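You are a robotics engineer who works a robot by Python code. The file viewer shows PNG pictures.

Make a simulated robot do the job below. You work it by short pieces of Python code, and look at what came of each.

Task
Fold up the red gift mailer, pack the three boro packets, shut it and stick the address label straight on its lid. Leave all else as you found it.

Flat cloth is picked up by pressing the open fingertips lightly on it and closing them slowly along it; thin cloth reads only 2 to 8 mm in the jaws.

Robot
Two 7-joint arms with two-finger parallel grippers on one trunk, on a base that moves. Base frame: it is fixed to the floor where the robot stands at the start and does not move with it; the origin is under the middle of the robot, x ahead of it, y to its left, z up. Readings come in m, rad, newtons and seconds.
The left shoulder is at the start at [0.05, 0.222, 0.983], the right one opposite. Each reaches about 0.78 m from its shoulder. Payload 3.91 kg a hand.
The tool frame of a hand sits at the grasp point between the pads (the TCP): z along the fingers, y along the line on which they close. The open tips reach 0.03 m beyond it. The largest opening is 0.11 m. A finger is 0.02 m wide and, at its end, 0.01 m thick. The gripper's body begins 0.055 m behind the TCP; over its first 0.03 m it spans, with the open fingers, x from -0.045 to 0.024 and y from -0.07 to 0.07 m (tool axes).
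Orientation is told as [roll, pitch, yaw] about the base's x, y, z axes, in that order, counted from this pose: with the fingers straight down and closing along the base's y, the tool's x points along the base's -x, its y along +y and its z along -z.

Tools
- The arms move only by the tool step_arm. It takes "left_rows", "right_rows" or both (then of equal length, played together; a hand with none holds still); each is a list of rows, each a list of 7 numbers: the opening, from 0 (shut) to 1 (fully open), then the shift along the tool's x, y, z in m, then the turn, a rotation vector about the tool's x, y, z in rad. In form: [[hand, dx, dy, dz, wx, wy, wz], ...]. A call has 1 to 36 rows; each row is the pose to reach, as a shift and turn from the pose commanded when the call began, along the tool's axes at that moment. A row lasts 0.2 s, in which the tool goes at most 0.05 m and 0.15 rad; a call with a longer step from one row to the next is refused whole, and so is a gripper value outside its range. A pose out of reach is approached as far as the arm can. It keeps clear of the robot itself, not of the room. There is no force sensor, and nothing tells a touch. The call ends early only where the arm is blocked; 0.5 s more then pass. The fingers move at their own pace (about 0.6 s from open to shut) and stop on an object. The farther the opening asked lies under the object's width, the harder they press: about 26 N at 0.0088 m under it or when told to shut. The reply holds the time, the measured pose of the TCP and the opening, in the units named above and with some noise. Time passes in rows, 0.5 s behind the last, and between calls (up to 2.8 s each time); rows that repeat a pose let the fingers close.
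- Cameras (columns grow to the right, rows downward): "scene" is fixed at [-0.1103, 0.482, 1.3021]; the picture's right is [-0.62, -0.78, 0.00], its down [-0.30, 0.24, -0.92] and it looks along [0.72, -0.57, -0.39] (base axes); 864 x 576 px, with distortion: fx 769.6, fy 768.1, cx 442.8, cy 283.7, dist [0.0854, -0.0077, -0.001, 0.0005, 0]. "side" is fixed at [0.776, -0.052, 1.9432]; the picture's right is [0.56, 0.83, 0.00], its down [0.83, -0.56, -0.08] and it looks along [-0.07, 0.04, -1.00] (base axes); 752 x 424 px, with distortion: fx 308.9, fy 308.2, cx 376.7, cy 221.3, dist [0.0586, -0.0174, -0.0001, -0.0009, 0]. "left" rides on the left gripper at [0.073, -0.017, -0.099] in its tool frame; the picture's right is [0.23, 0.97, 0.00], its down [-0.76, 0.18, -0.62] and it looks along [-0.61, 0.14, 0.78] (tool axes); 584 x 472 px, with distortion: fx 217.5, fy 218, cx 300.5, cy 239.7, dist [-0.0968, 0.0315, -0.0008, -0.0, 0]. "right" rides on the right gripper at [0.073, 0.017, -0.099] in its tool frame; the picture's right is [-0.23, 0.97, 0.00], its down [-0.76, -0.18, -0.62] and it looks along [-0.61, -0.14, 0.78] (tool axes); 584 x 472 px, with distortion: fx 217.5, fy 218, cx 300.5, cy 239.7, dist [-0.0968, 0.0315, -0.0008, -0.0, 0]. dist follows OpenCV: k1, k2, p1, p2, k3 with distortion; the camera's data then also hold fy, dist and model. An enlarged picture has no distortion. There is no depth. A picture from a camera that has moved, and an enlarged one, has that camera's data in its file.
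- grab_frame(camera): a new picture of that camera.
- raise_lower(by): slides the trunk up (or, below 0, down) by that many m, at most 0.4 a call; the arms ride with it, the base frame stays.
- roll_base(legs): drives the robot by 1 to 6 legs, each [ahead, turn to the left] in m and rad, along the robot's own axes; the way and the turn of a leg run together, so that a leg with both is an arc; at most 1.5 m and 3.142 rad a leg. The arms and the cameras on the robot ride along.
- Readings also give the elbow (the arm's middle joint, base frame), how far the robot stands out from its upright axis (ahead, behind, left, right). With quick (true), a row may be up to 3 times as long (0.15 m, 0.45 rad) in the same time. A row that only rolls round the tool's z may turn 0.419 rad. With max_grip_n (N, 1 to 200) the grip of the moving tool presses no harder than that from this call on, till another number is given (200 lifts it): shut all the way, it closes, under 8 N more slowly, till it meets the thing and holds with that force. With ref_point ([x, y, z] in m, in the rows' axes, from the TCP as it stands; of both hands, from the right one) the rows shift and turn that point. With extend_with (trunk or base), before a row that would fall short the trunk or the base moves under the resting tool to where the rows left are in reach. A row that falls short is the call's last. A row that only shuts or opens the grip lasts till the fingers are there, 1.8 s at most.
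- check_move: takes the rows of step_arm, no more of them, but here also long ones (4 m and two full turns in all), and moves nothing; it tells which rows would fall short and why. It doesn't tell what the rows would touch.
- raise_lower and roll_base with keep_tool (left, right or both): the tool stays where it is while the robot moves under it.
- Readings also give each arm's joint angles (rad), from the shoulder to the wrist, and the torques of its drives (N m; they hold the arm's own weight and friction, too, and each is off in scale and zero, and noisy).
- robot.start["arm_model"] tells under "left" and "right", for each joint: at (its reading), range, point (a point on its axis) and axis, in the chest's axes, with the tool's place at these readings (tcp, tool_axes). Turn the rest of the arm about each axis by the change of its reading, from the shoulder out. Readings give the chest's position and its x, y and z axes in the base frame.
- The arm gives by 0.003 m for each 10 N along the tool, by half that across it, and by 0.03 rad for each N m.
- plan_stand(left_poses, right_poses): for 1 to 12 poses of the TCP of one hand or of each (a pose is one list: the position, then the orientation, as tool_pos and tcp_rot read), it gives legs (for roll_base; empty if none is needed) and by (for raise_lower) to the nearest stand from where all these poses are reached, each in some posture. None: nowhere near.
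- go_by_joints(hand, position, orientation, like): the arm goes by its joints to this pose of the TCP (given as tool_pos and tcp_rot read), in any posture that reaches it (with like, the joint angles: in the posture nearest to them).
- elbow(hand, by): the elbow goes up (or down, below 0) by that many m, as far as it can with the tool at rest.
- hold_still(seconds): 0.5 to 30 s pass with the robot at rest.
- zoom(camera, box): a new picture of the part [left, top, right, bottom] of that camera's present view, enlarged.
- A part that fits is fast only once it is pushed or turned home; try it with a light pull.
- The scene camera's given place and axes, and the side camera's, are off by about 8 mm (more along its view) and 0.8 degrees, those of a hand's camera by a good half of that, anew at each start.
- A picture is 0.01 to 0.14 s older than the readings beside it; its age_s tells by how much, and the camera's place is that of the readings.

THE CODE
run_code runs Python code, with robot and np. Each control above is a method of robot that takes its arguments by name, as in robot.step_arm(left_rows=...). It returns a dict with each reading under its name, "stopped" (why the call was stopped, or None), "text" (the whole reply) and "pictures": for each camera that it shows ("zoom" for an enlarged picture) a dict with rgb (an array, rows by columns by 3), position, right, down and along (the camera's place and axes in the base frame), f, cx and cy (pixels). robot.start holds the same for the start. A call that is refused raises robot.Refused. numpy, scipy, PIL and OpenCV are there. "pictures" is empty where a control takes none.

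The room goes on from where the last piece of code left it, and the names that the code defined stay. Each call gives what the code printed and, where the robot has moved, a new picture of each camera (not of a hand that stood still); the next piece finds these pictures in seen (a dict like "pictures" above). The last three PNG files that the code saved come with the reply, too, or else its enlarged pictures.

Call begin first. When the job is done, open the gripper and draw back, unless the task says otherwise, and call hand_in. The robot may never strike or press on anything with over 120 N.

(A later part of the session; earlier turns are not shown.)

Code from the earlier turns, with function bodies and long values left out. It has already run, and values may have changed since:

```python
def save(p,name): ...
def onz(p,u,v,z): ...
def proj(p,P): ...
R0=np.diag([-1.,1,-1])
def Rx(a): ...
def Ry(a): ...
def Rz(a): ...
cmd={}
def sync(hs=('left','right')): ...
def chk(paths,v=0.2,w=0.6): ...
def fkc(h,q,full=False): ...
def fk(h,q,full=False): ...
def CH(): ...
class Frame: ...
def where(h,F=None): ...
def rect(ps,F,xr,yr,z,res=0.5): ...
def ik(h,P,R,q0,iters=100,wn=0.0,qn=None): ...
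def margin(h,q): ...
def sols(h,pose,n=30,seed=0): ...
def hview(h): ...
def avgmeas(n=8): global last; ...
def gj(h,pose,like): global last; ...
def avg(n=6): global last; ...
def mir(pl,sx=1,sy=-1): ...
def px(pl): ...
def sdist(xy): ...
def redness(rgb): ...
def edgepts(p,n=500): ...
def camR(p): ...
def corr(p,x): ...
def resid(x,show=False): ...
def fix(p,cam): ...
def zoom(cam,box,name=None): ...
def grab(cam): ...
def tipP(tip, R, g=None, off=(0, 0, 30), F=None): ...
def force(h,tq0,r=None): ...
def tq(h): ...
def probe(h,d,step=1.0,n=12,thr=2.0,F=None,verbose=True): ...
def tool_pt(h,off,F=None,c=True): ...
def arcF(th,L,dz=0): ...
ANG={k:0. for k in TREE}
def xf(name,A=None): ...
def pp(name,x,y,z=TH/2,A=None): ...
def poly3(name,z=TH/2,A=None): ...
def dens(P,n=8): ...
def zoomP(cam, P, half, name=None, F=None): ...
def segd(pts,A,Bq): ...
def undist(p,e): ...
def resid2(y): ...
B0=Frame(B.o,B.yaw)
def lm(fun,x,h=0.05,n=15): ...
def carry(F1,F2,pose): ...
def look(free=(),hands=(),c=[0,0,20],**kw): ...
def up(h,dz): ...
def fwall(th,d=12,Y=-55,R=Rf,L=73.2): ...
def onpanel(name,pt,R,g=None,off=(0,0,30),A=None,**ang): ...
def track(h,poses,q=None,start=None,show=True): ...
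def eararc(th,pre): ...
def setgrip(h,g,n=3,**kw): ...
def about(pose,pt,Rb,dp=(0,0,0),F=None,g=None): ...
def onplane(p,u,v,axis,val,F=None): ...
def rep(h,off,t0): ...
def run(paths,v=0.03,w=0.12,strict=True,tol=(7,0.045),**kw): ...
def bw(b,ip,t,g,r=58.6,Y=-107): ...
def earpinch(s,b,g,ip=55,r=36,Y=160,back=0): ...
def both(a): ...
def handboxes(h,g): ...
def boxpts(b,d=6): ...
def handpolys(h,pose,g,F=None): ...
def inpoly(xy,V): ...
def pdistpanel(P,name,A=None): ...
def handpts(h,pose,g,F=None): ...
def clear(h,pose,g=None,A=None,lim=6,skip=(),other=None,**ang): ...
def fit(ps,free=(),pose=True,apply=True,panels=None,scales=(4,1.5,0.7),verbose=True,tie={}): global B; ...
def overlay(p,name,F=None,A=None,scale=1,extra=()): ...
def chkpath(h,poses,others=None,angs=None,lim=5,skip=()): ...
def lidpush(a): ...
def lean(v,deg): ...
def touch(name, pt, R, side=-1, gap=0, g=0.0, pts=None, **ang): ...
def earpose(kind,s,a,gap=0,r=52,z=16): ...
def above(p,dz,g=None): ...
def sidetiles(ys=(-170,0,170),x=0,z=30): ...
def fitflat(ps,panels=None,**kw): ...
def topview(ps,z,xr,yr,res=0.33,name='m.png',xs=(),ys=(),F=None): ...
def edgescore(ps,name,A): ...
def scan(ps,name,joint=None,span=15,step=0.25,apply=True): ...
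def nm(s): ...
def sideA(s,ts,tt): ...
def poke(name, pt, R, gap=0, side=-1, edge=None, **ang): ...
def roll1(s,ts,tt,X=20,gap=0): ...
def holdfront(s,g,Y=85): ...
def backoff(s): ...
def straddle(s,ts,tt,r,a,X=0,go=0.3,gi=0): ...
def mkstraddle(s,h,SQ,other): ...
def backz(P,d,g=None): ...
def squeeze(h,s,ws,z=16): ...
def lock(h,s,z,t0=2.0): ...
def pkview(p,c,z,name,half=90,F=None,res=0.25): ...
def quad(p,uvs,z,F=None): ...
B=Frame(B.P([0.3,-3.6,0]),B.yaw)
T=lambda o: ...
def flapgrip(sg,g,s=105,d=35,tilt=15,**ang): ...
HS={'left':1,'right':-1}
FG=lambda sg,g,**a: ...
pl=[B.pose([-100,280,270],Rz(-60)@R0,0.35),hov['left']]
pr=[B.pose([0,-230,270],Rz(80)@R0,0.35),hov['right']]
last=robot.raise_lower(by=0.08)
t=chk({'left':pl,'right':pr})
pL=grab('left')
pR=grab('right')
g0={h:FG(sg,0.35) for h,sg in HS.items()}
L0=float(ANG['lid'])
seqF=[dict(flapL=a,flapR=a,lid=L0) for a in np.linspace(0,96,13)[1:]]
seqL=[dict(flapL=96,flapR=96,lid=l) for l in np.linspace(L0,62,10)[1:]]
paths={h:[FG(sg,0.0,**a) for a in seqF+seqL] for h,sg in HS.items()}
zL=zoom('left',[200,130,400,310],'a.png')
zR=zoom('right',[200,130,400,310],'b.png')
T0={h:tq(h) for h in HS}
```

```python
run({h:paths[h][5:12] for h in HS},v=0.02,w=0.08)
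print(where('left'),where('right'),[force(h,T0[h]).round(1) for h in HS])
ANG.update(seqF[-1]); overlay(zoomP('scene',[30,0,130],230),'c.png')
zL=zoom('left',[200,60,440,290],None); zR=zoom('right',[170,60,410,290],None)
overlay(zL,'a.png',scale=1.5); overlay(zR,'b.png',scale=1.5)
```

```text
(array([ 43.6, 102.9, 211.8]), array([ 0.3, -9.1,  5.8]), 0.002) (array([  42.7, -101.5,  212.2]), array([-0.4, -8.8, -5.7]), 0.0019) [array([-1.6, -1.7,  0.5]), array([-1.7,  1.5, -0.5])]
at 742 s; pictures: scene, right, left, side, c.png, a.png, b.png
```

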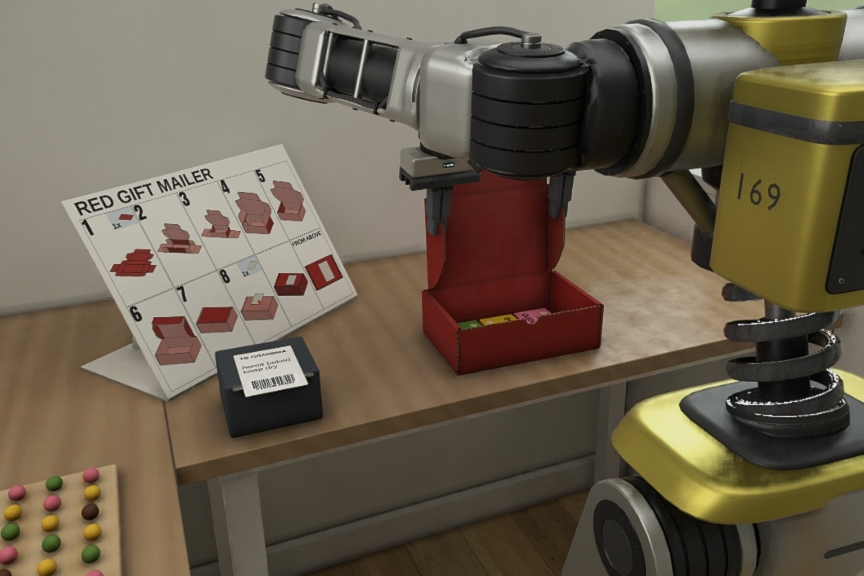

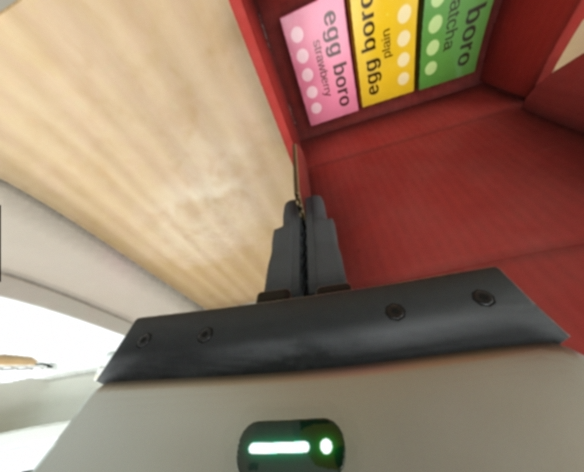

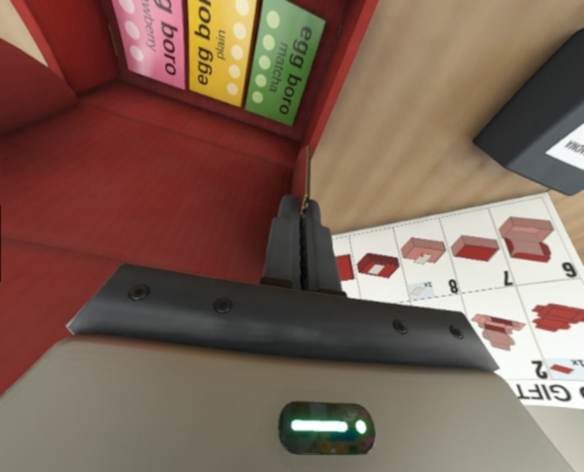

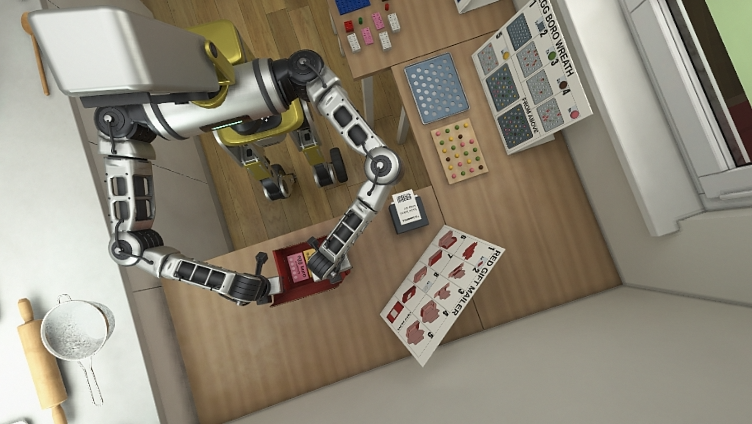

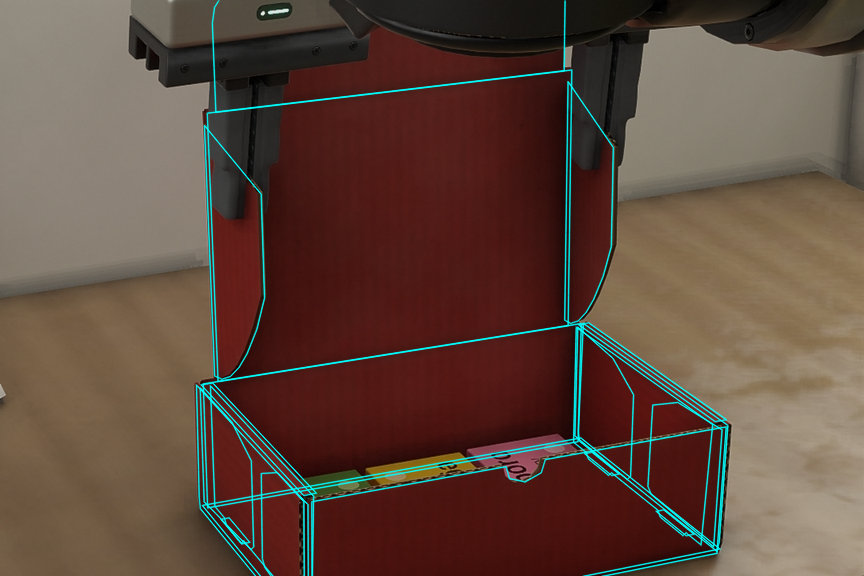

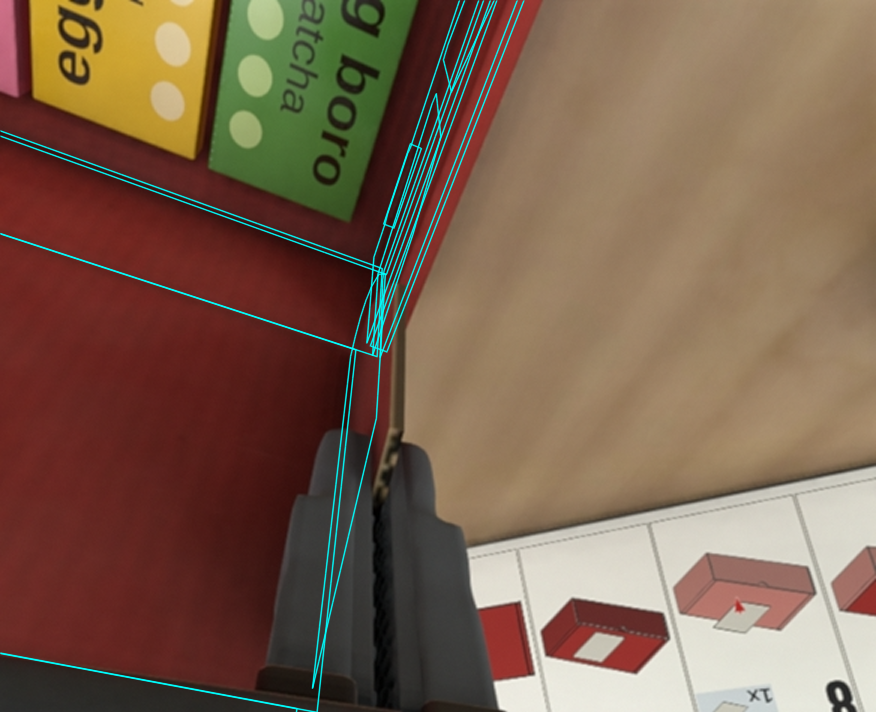

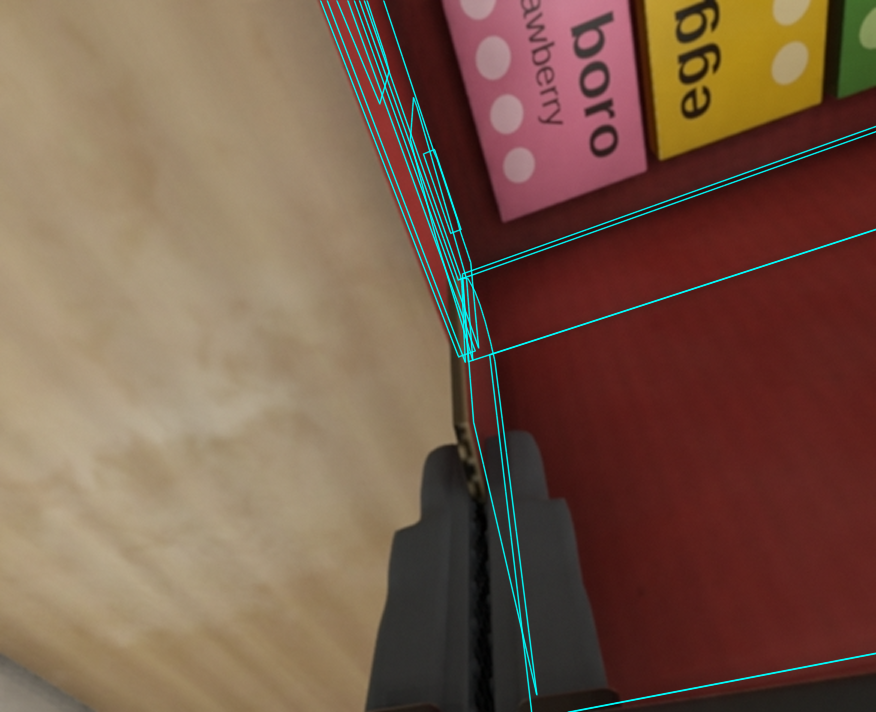

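```python
for i in (12,14):
    run({h:paths[h][i:i+2] for h in HS},v=0.012,w=0.06)
    print(seqL[i-11],where('left'),where('right'),[force(h,T0[h]).round(1) for h in HS])
run({h:paths[h][16:17] for h in HS},v=0.012,w=0.06)
print(seqL[4],where('left'),where('right'),[force(h,T0[h]).round(1) for h in HS])
ANG.update(seqL[4]); zs=zoomP('scene',[20,0,100],180,'c.png'); overlay(zs,'a.png')
```

```text
{'flapL': 96, 'flapR': 96, 'lid': np.float64(12.833443097711399)} (array([ 12.9, 104.9, 197.8]), array([ -1.4, -22.9,   6.1]), 0.002) (array([  13.2, -102.7,  198.8]), array([  1.1, -22.7,  -5.8]), 0.002) [array([-3.1, -3.6,  2.5]), array([-1.9,  2.5,  0.7])]
{'flapL': 96, 'flapR': 96, 'lid': np.float64(26.88103078407957)} (array([-13.3, 102.5, 178.1]), array([ -3.2, -36.6,   7.1]), 0.002) (array([ -16.7, -103.6,  179.4]), array([  2.8, -36.5,  -7. ]), 0.002) [array([-4.7, -2.6,  1.9]), array([-0.2,  2.2, -1.1])]
{'flapL': 96, 'flapR': 96, 'lid': np.float64(33.90482462726366)} (array([-25.7, 103.5, 164.5]), array([ -4.5, -43.8,   7.7]), 0.002) (array([ -28.3, -103. ,  166.6]), array([  4. , -43.8,  -7.9]), 0.002) [array([-1.8, -3.1, -2.1]), array([ 0.8,  1.8, -3.4])]
at 746 s; pictures: scene, right, left, side, c.png, a.png
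```

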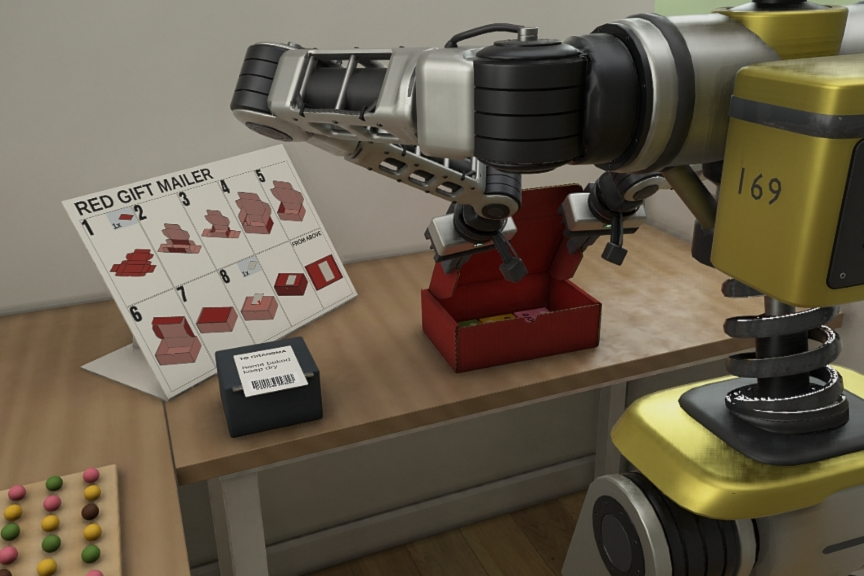

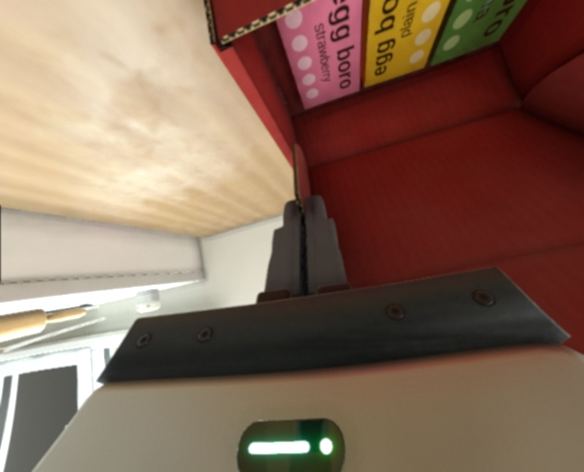

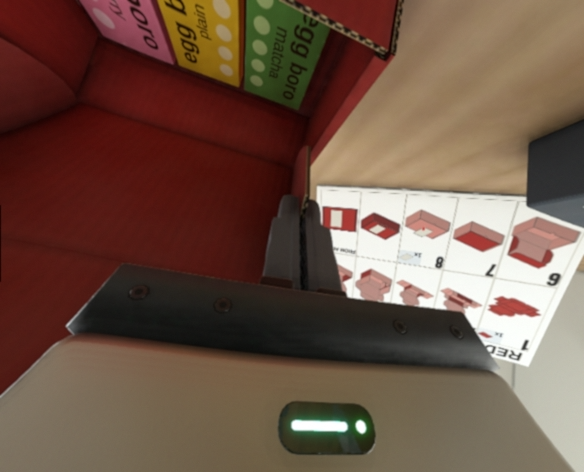

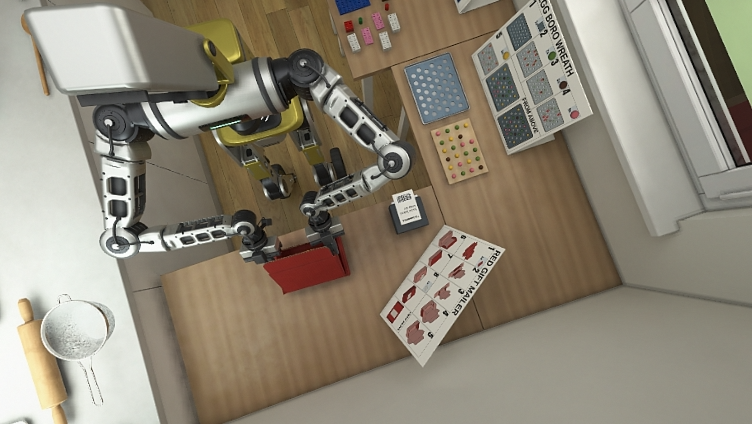

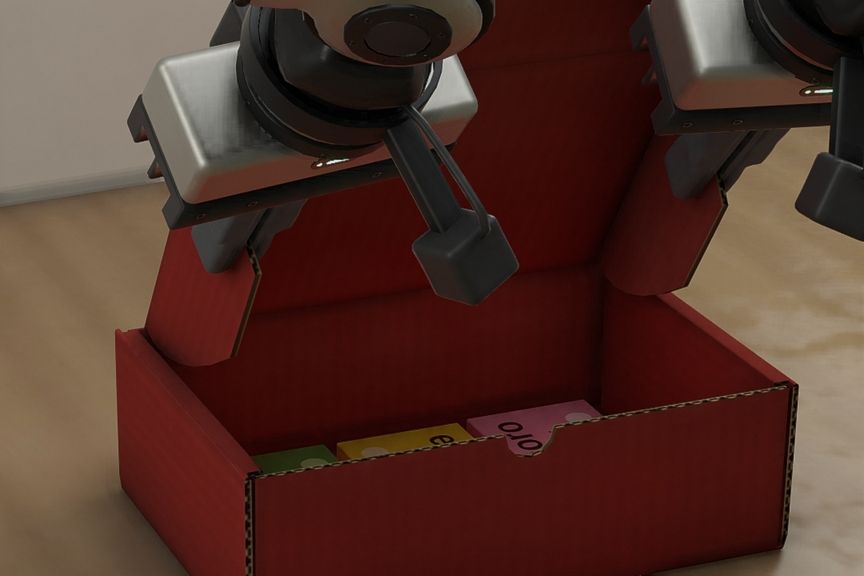

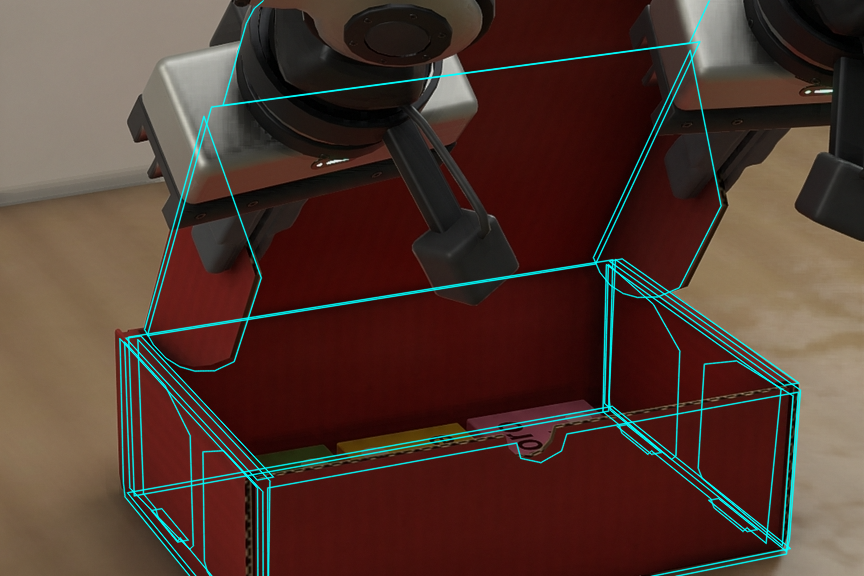

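```python
for i in (17,19):
    run({h:paths[h][i:i+2] for h in HS},v=0.012,w=0.06)
    print(seqL[i-11],where('left'),where('right'),[force(h,T0[h]).round(1) for h in HS])
ANG.update(seqL[-1]); zs=zoomP('scene',[0,0,90],180,'c.png'); overlay(zs,'a.png')
```

```text
{'flapL': 96, 'flapR': 96, 'lid': np.float64(47.952412313631825)} (array([-46. , 102.9, 137. ]), array([ -7.5, -57.6,  10.4]), 0.002) (array([ -47.1, -102.9,  137.6]), array([  7.3, -57.5, -10. ]), 0.002) [array([ 7.5, -2.4, -8.7]), array([ 6.7,  1.6, -7. ])]
{'flapL': 96, 'flapR': 96, 'lid': np.float64(62.0)} (array([-56.6, 103.3, 103.7]), array([-15.8, -71.3,  17.8]), 0.0018) (array([ -57. , -102.5,  105.2]), array([ 15.5, -71.1, -17.6]), 0.002) [array([13.2, -0.2, -9.5]), array([12.6, -0.1, -7.8])]
at 750 s; pictures: scene, right, left, side, c.png, a.png
```

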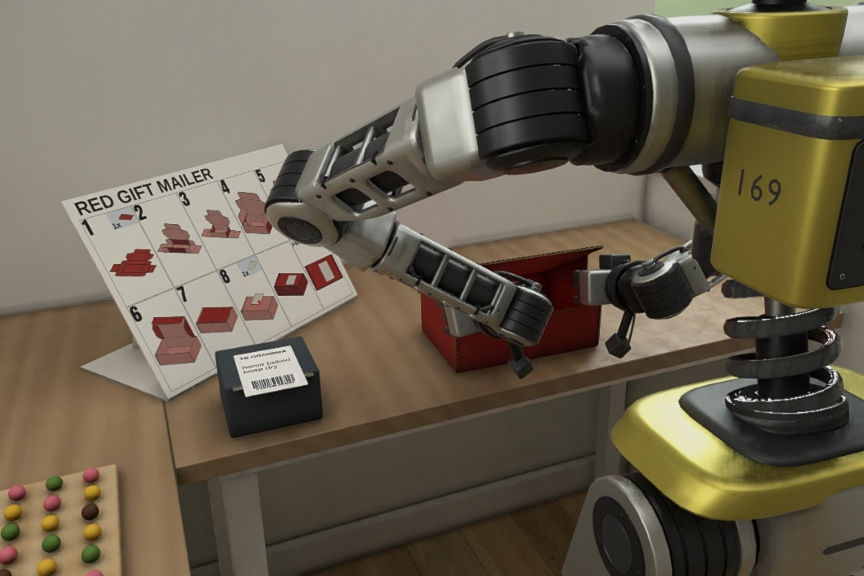

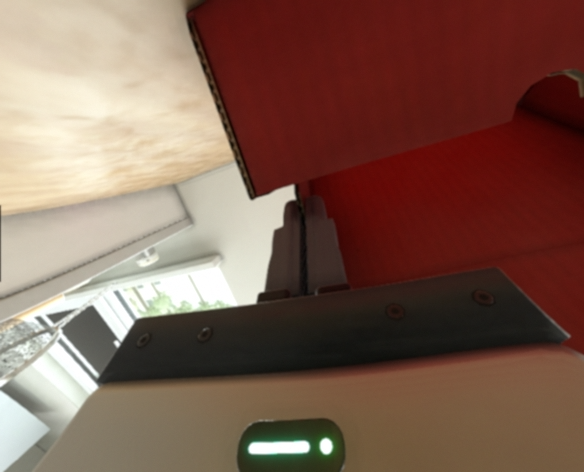

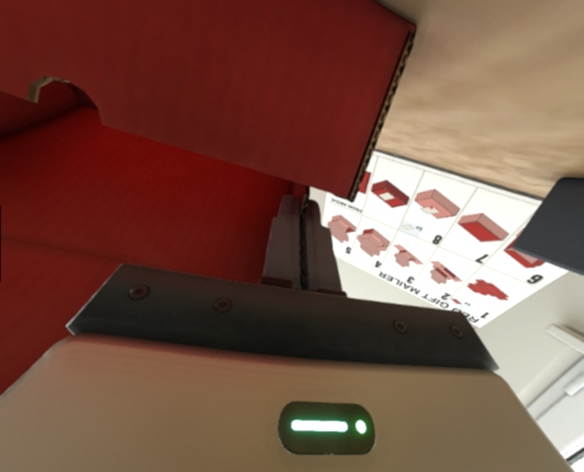

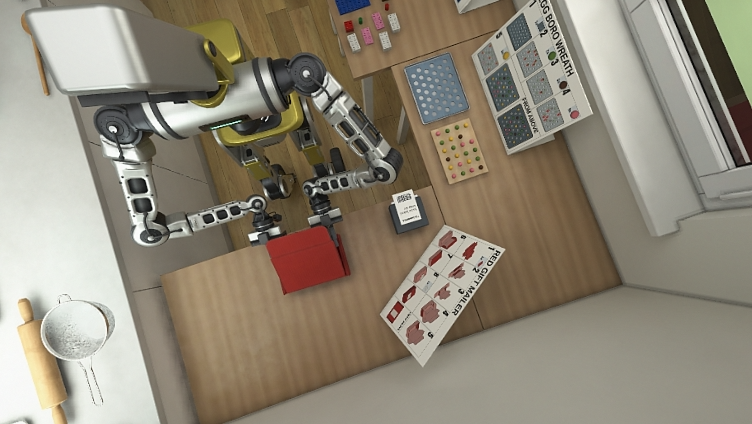

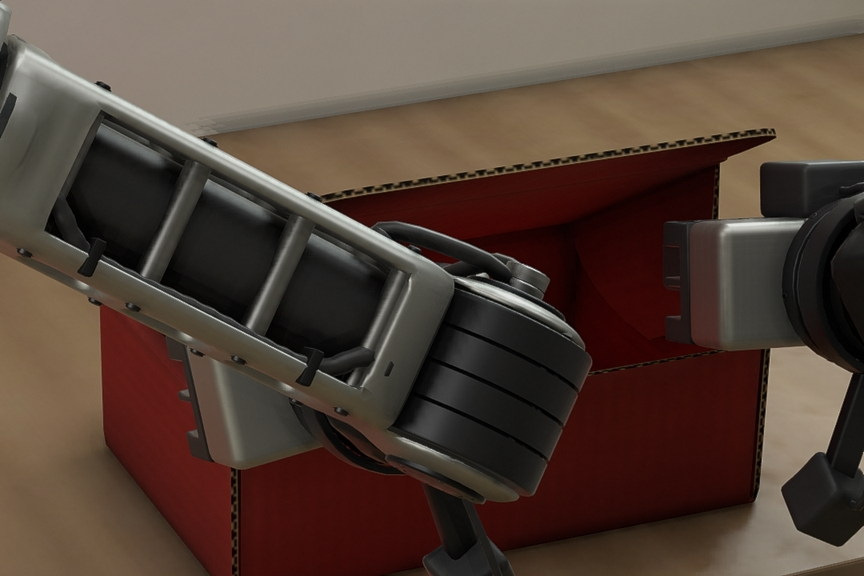

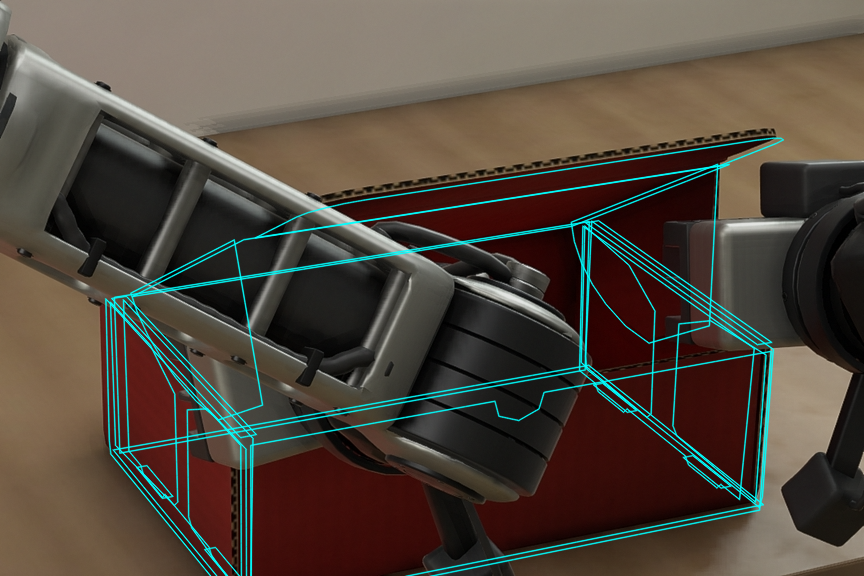

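```python
run({h:[(cmd[h][0],cmd[h][1],g) for g in (0.03,0.06,0.09,0.12,0.15,0.15)] for h in HS})
print(where('left'),where('right'))
P={h:[backz(cmd[h]+(0.15,),45)] for h in HS}
print(chk(P)); run(P,v=0.015)
zs=zoomP('scene',[0,0,110],180,'c.png')
```

```text
(array([-56.8, 102.7, 103.9]), array([-16.7, -71. ,  18.9]), 0.0168) (array([ -57.2, -103. ,  105.7]), array([ 16.1, -71.1, -18.2]), 0.0167)
every row is in reach
at 752 s; pictures: scene, right, left, side, c.png
```

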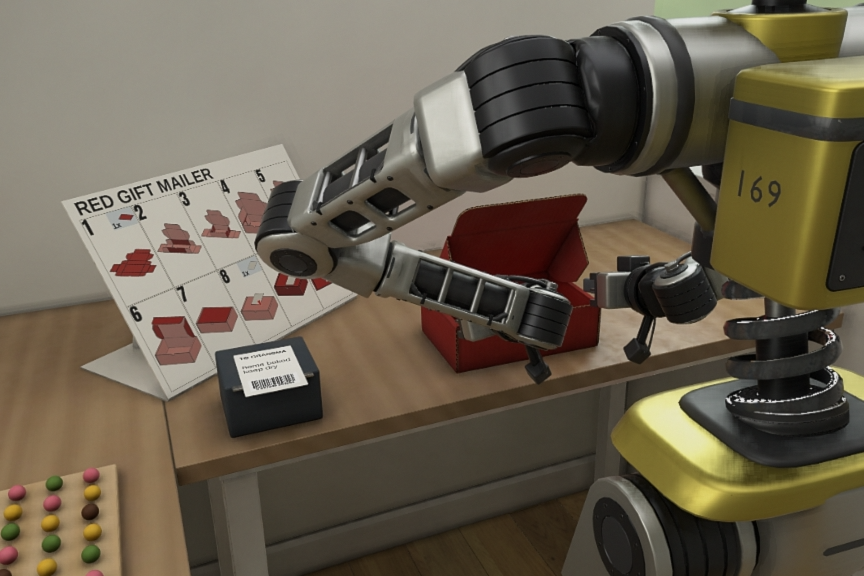

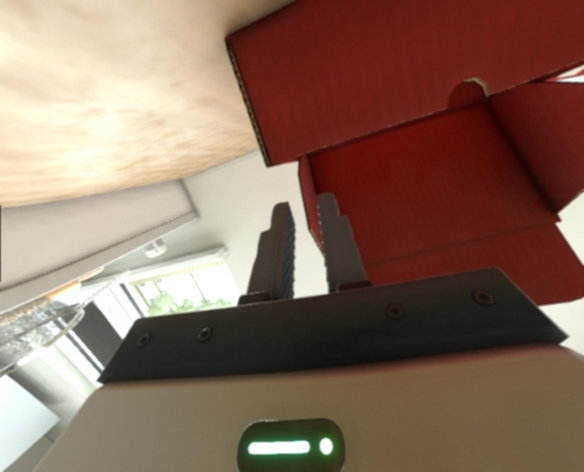

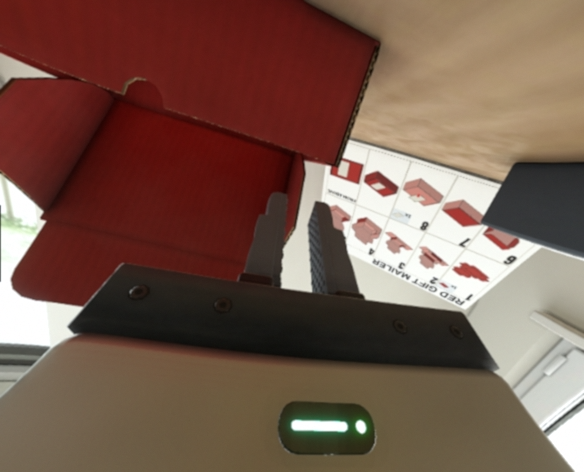

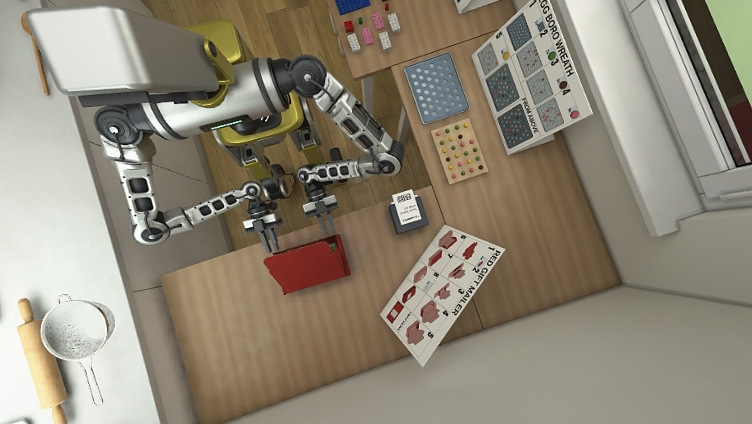

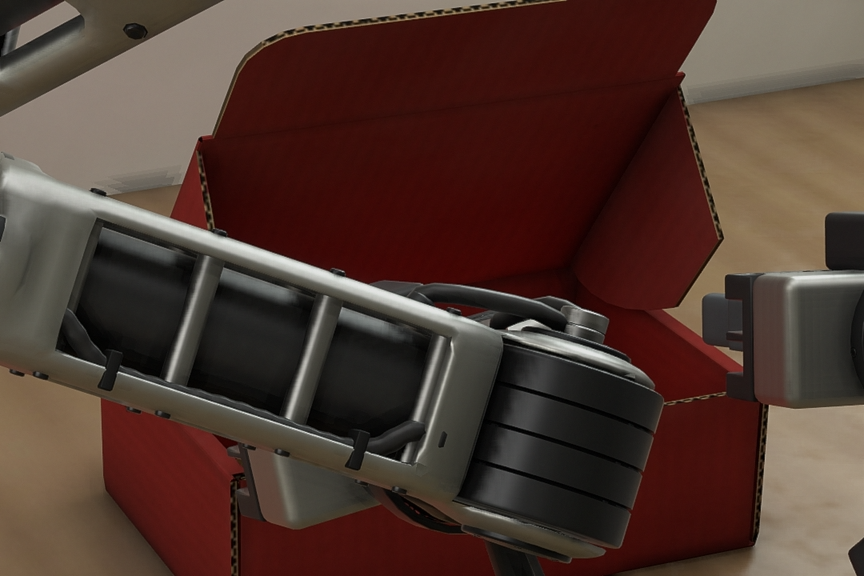

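```python
ANG.update(lid=40,flapL=87,flapR=87,back=90)
P={h:[B.pose([-110,sg*200,150],Ry(-55)@R0,0.15),B.pose([-50,sg*250,190],Rz(-sg*45)@Ry(-20)@R0,0.5),B.pose([0,sg*230,170],Rz(-sg*90)@Ry(-25)@R0,1.0)] for h,sg in HS.items()}
for h in HS: chkpath(h,P[h]); track(h,P[h])
t=chk(P); print(t); assert t.startswith('every')
run(P,v=0.035)
pL=grab('left'); pR=grab('right'); zs=zoomP('scene',[0,0,120],200,None)
overlay(pL,'a.png',scale=2); overlay(pR,'b.png',scale=2); overlay(zs,'c.png')
```

```text
True [ 1.29  1.06 -2.19  2.38 -0.22 -1.31  1.93] m 0.14 elbow [-286.  454.  394.]
True [ 2.08  1.05 -2.5   1.95  1.65 -0.7  -0.03] m 0.07 elbow [-290.  455.  512.]
True [ 1.72  0.88 -2.17  1.46  2.21 -0.94 -1.3 ] m 0.4 elbow [-235.  422.  468.]
True [ 1.16  0.92 -2.02  2.36 -0.17 -1.42  1.86] m 0.16 elbow [-268. -469.  363.]
True [ 1.91  1.01 -2.27  1.97  1.53 -0.78  0.14] m 0.3 elbow [-275. -485.  493.]
True [ 1.64  0.83 -2.03  1.49  2.09 -0.95 -1.16] m 0.53 elbow [-227. -449.  454.]
every row is in reach
at 757 s; pictures: scene, right, left, side, a.png, b.png, c.png
```

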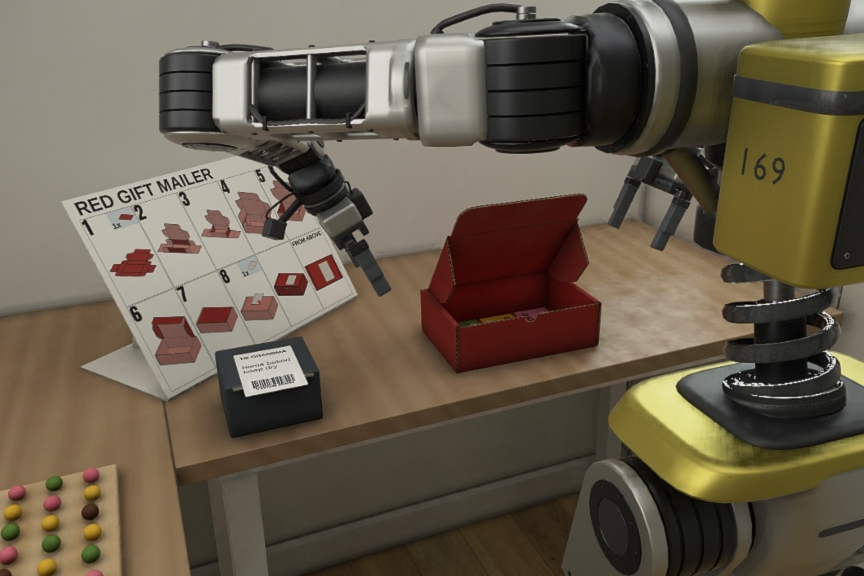

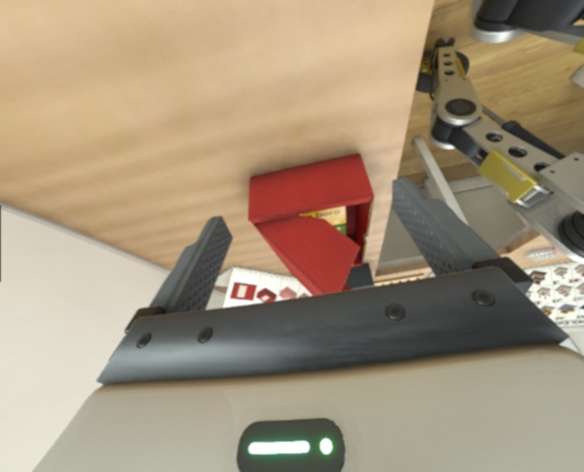

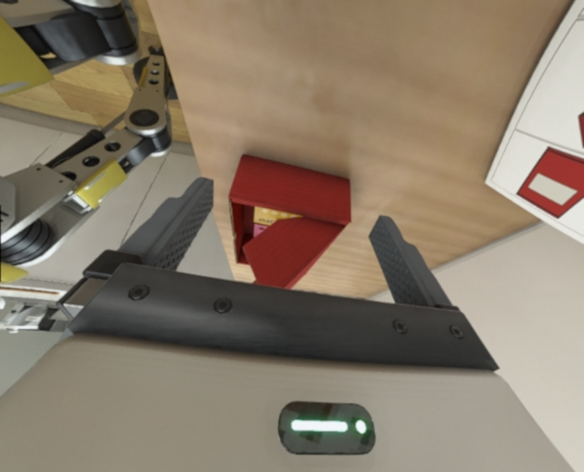

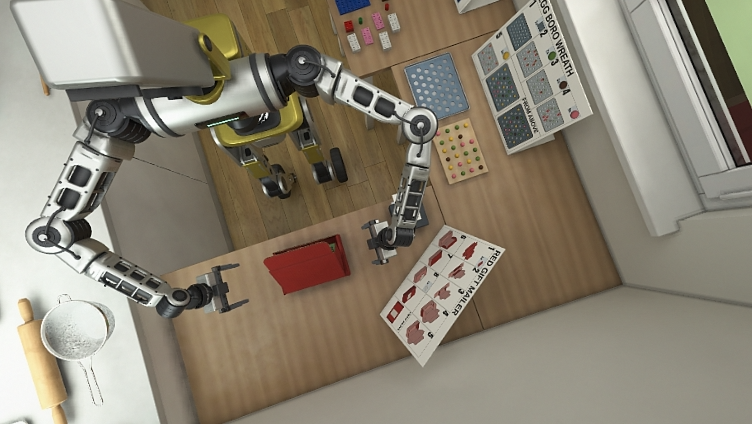

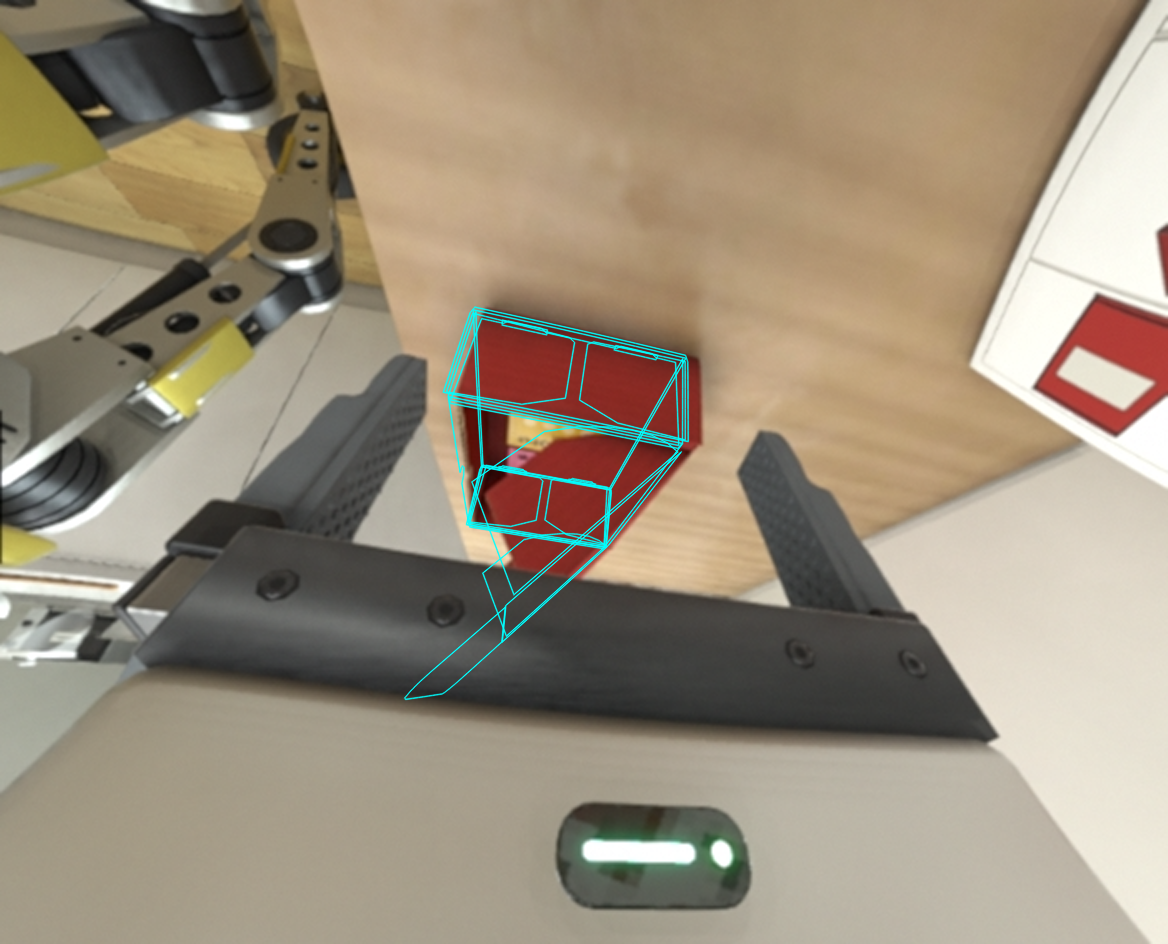

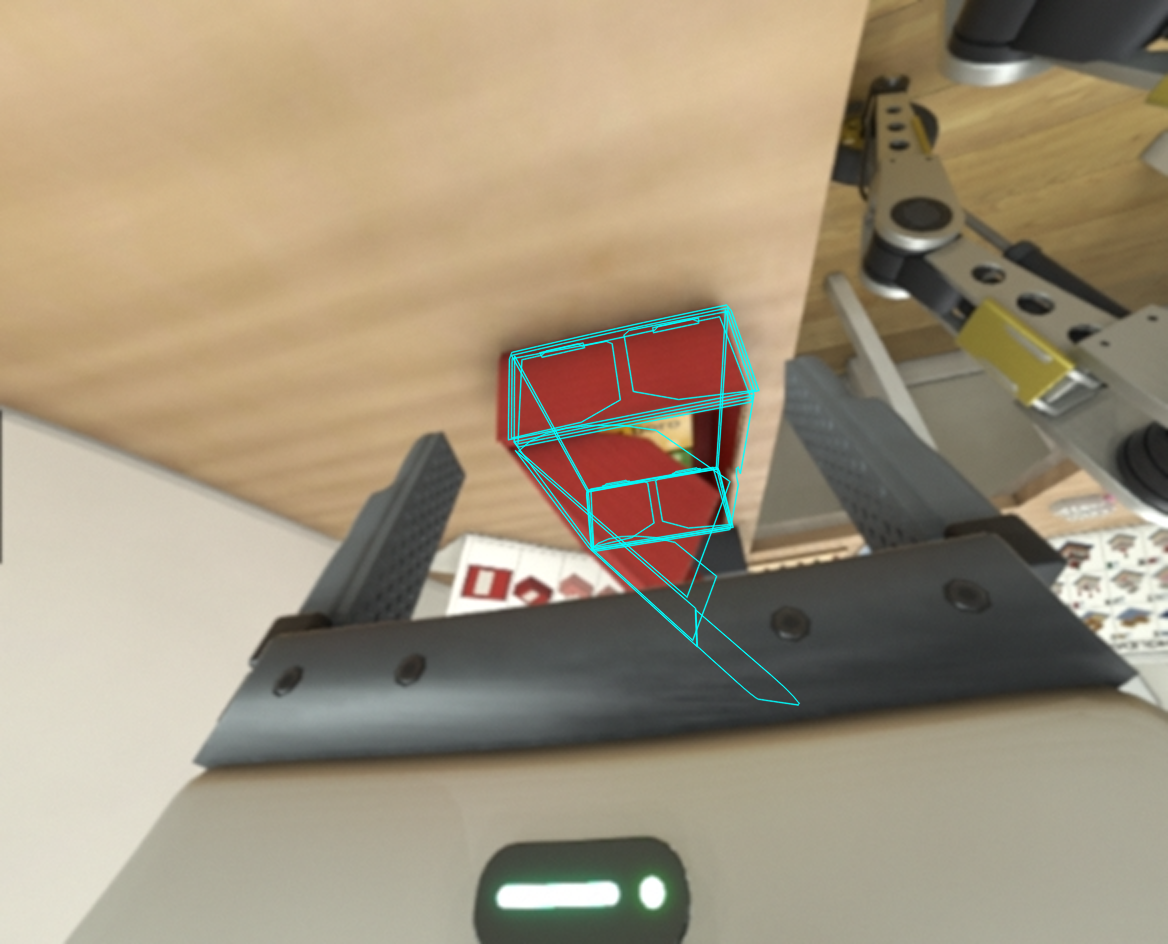

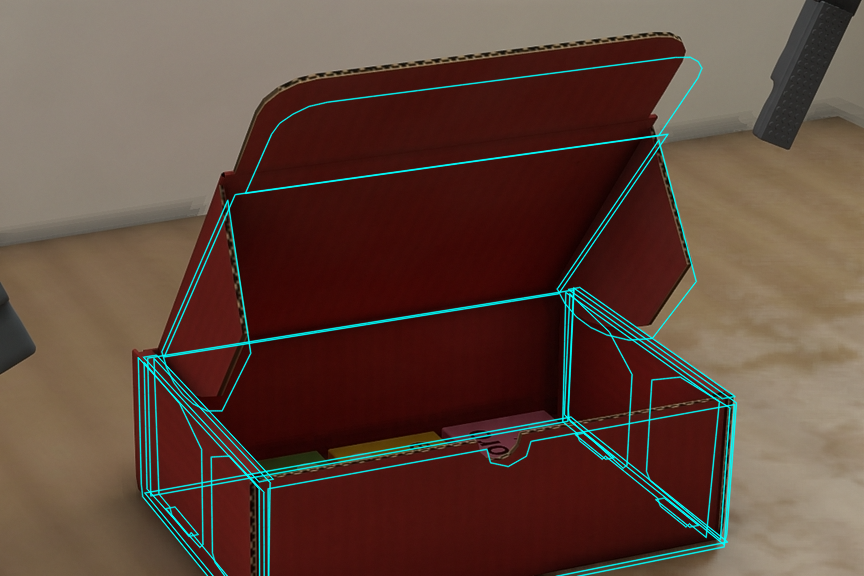

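```python
zL=zoom('left',[205,135,405,297],'a.png'); zR=zoom('right',[210,135,410,297],'b.png'); save(zs,'c.png')
```

```text
at 757 s; pictures: a.png, b.png, c.png
```

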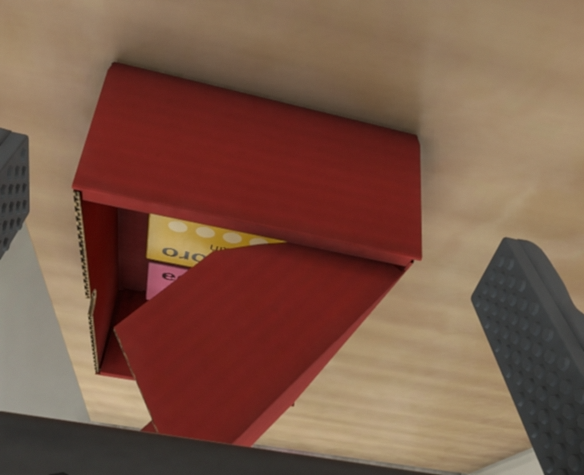

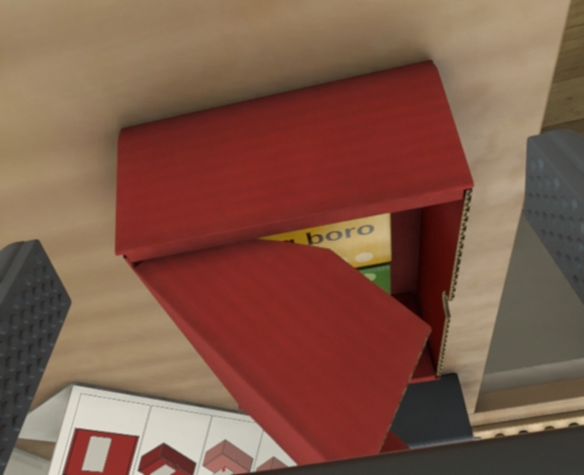

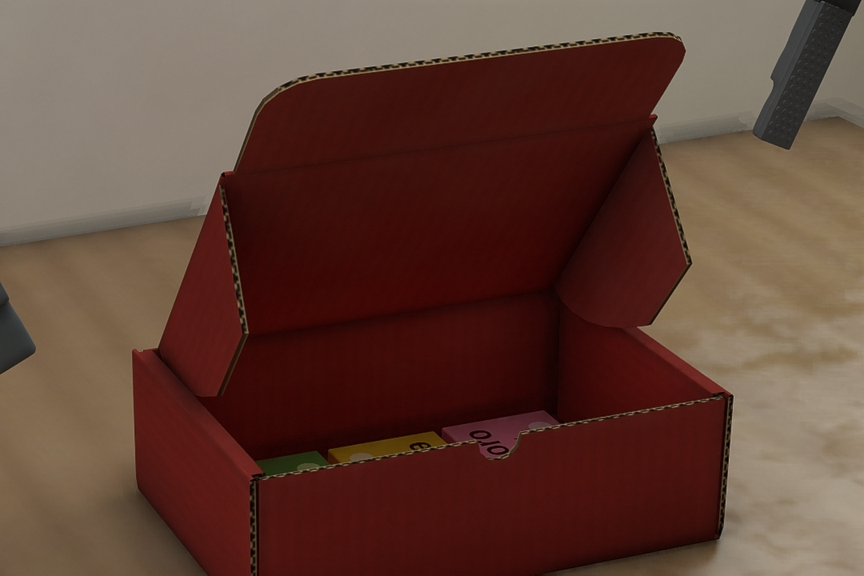

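```python
from scipy.optimize import least_squares
def ptfit(obs,free,pose=True,apply=True,prior={}):
    global B
    def mk(x):
        F=Frame(B.P([x[0],x[1],0]),B.yaw+x[2]) if pose else B
        A=dict(ANG); A.update({k:ANG[k]+x[3+i] for i,k in enumerate(free)}); return F,A
    def res(x):
        F,A=mk(x); r=[]
        for p,uv,n,pt in obs:
            P=F.P(pp(n,*pt,A=A)); dist=(P-p['position'])@p['along']
            r+=list((proj(p,P)[0]-uv)*dist/p['f']*1000)
        return np.r_[r,x*1e-3,[(A[k]-v[0])/v[1] for k,v in prior.items()]]
    s=least_squares(res,np.zeros(3+len(free))); F,A=mk(s.x)
    print('shift',s.x[:3].round(1),{k:round(float(A[k]),1) for k in free},'res',s.fun[:2*len(obs)].reshape(-1,2).round(1).tolist())
    if apply: B=F; ANG.update(A)
obs=[(zL,(73,188),'sideL',(-77.55,191.7,0)),(zL,(422,259),'sideL',(77.55,191.7,0)),(zL,(114,329),'flapL',(270.05,170.77,0)),(zL,(216,251),'flapL',(215.2,170.77,0)),
(zR,(472,186),'sideR',(-77.55,-191.7,0)),(zR,(116,254),'sideR',(77.55,-191.7,0)),(zR,(431,329),'flapR',(270.05,-170.77,0)),(zR,(331,250),'flapR',(215.2,-170.77,0)),
(zs,(133,351),'sideL',(77.55,191.7,0)),(zs,(245,334),'flapL',(270.05,170.77,1.4)),(zs,(221,397),'flapL',(215.2,170.77,1.4)),(zs,(690,264),'flapR',(270.05,-170.77,1.4)),(zs,(651,324),'flapR',(215.2,-170.77,1.4)),
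(zs,(223,174),'lid',(299.2,106.9,1.4)),(zs,(654,117),'lid',(299.2,-106.9,1.4)),(zs,(299,78),'tuck',(365.9,82.3,1.4)),(zs,(731,395),'sideR',(-77.55,-191.7,1.4))]
ptfit(obs,['back','lid','flapL','flapR','tuck'])
print(B0.inv(B.o),B.yaw-B0.yaw)
overlay(zL,'a.png',scale=1.5); overlay(zR,'b.png',scale=1.5); overlay(zs,'c.png')
```

```text
shift [ 8.1  0.8 -0.9] {'back': 91.9, 'lid': 35.4, 'flapL': 88.8, 'flapR': 86.4, 'tuck': -0.1} res [[1.1, -1.7], [-1.0, -0.8], [0.8, -0.7], [-1.2, 0.1], [-0.3, -0.1], [0.8, -0.7], [-0.1, -1.0], [-0.4, -1.0], [-0.6, -0.8], [0.2, -1.1], [-0.5, -1.1], [-0.0, 0.0], [-0.8, 1.0], [-1.1, -0.4], [0.1, -0.2], [3.8, -1.4], [-1.7, 1.1]]
[-27.0326  17.1633   0.    ] -0.8492337305464659
at 757 s; pictures: a.png, b.png, c.png
```

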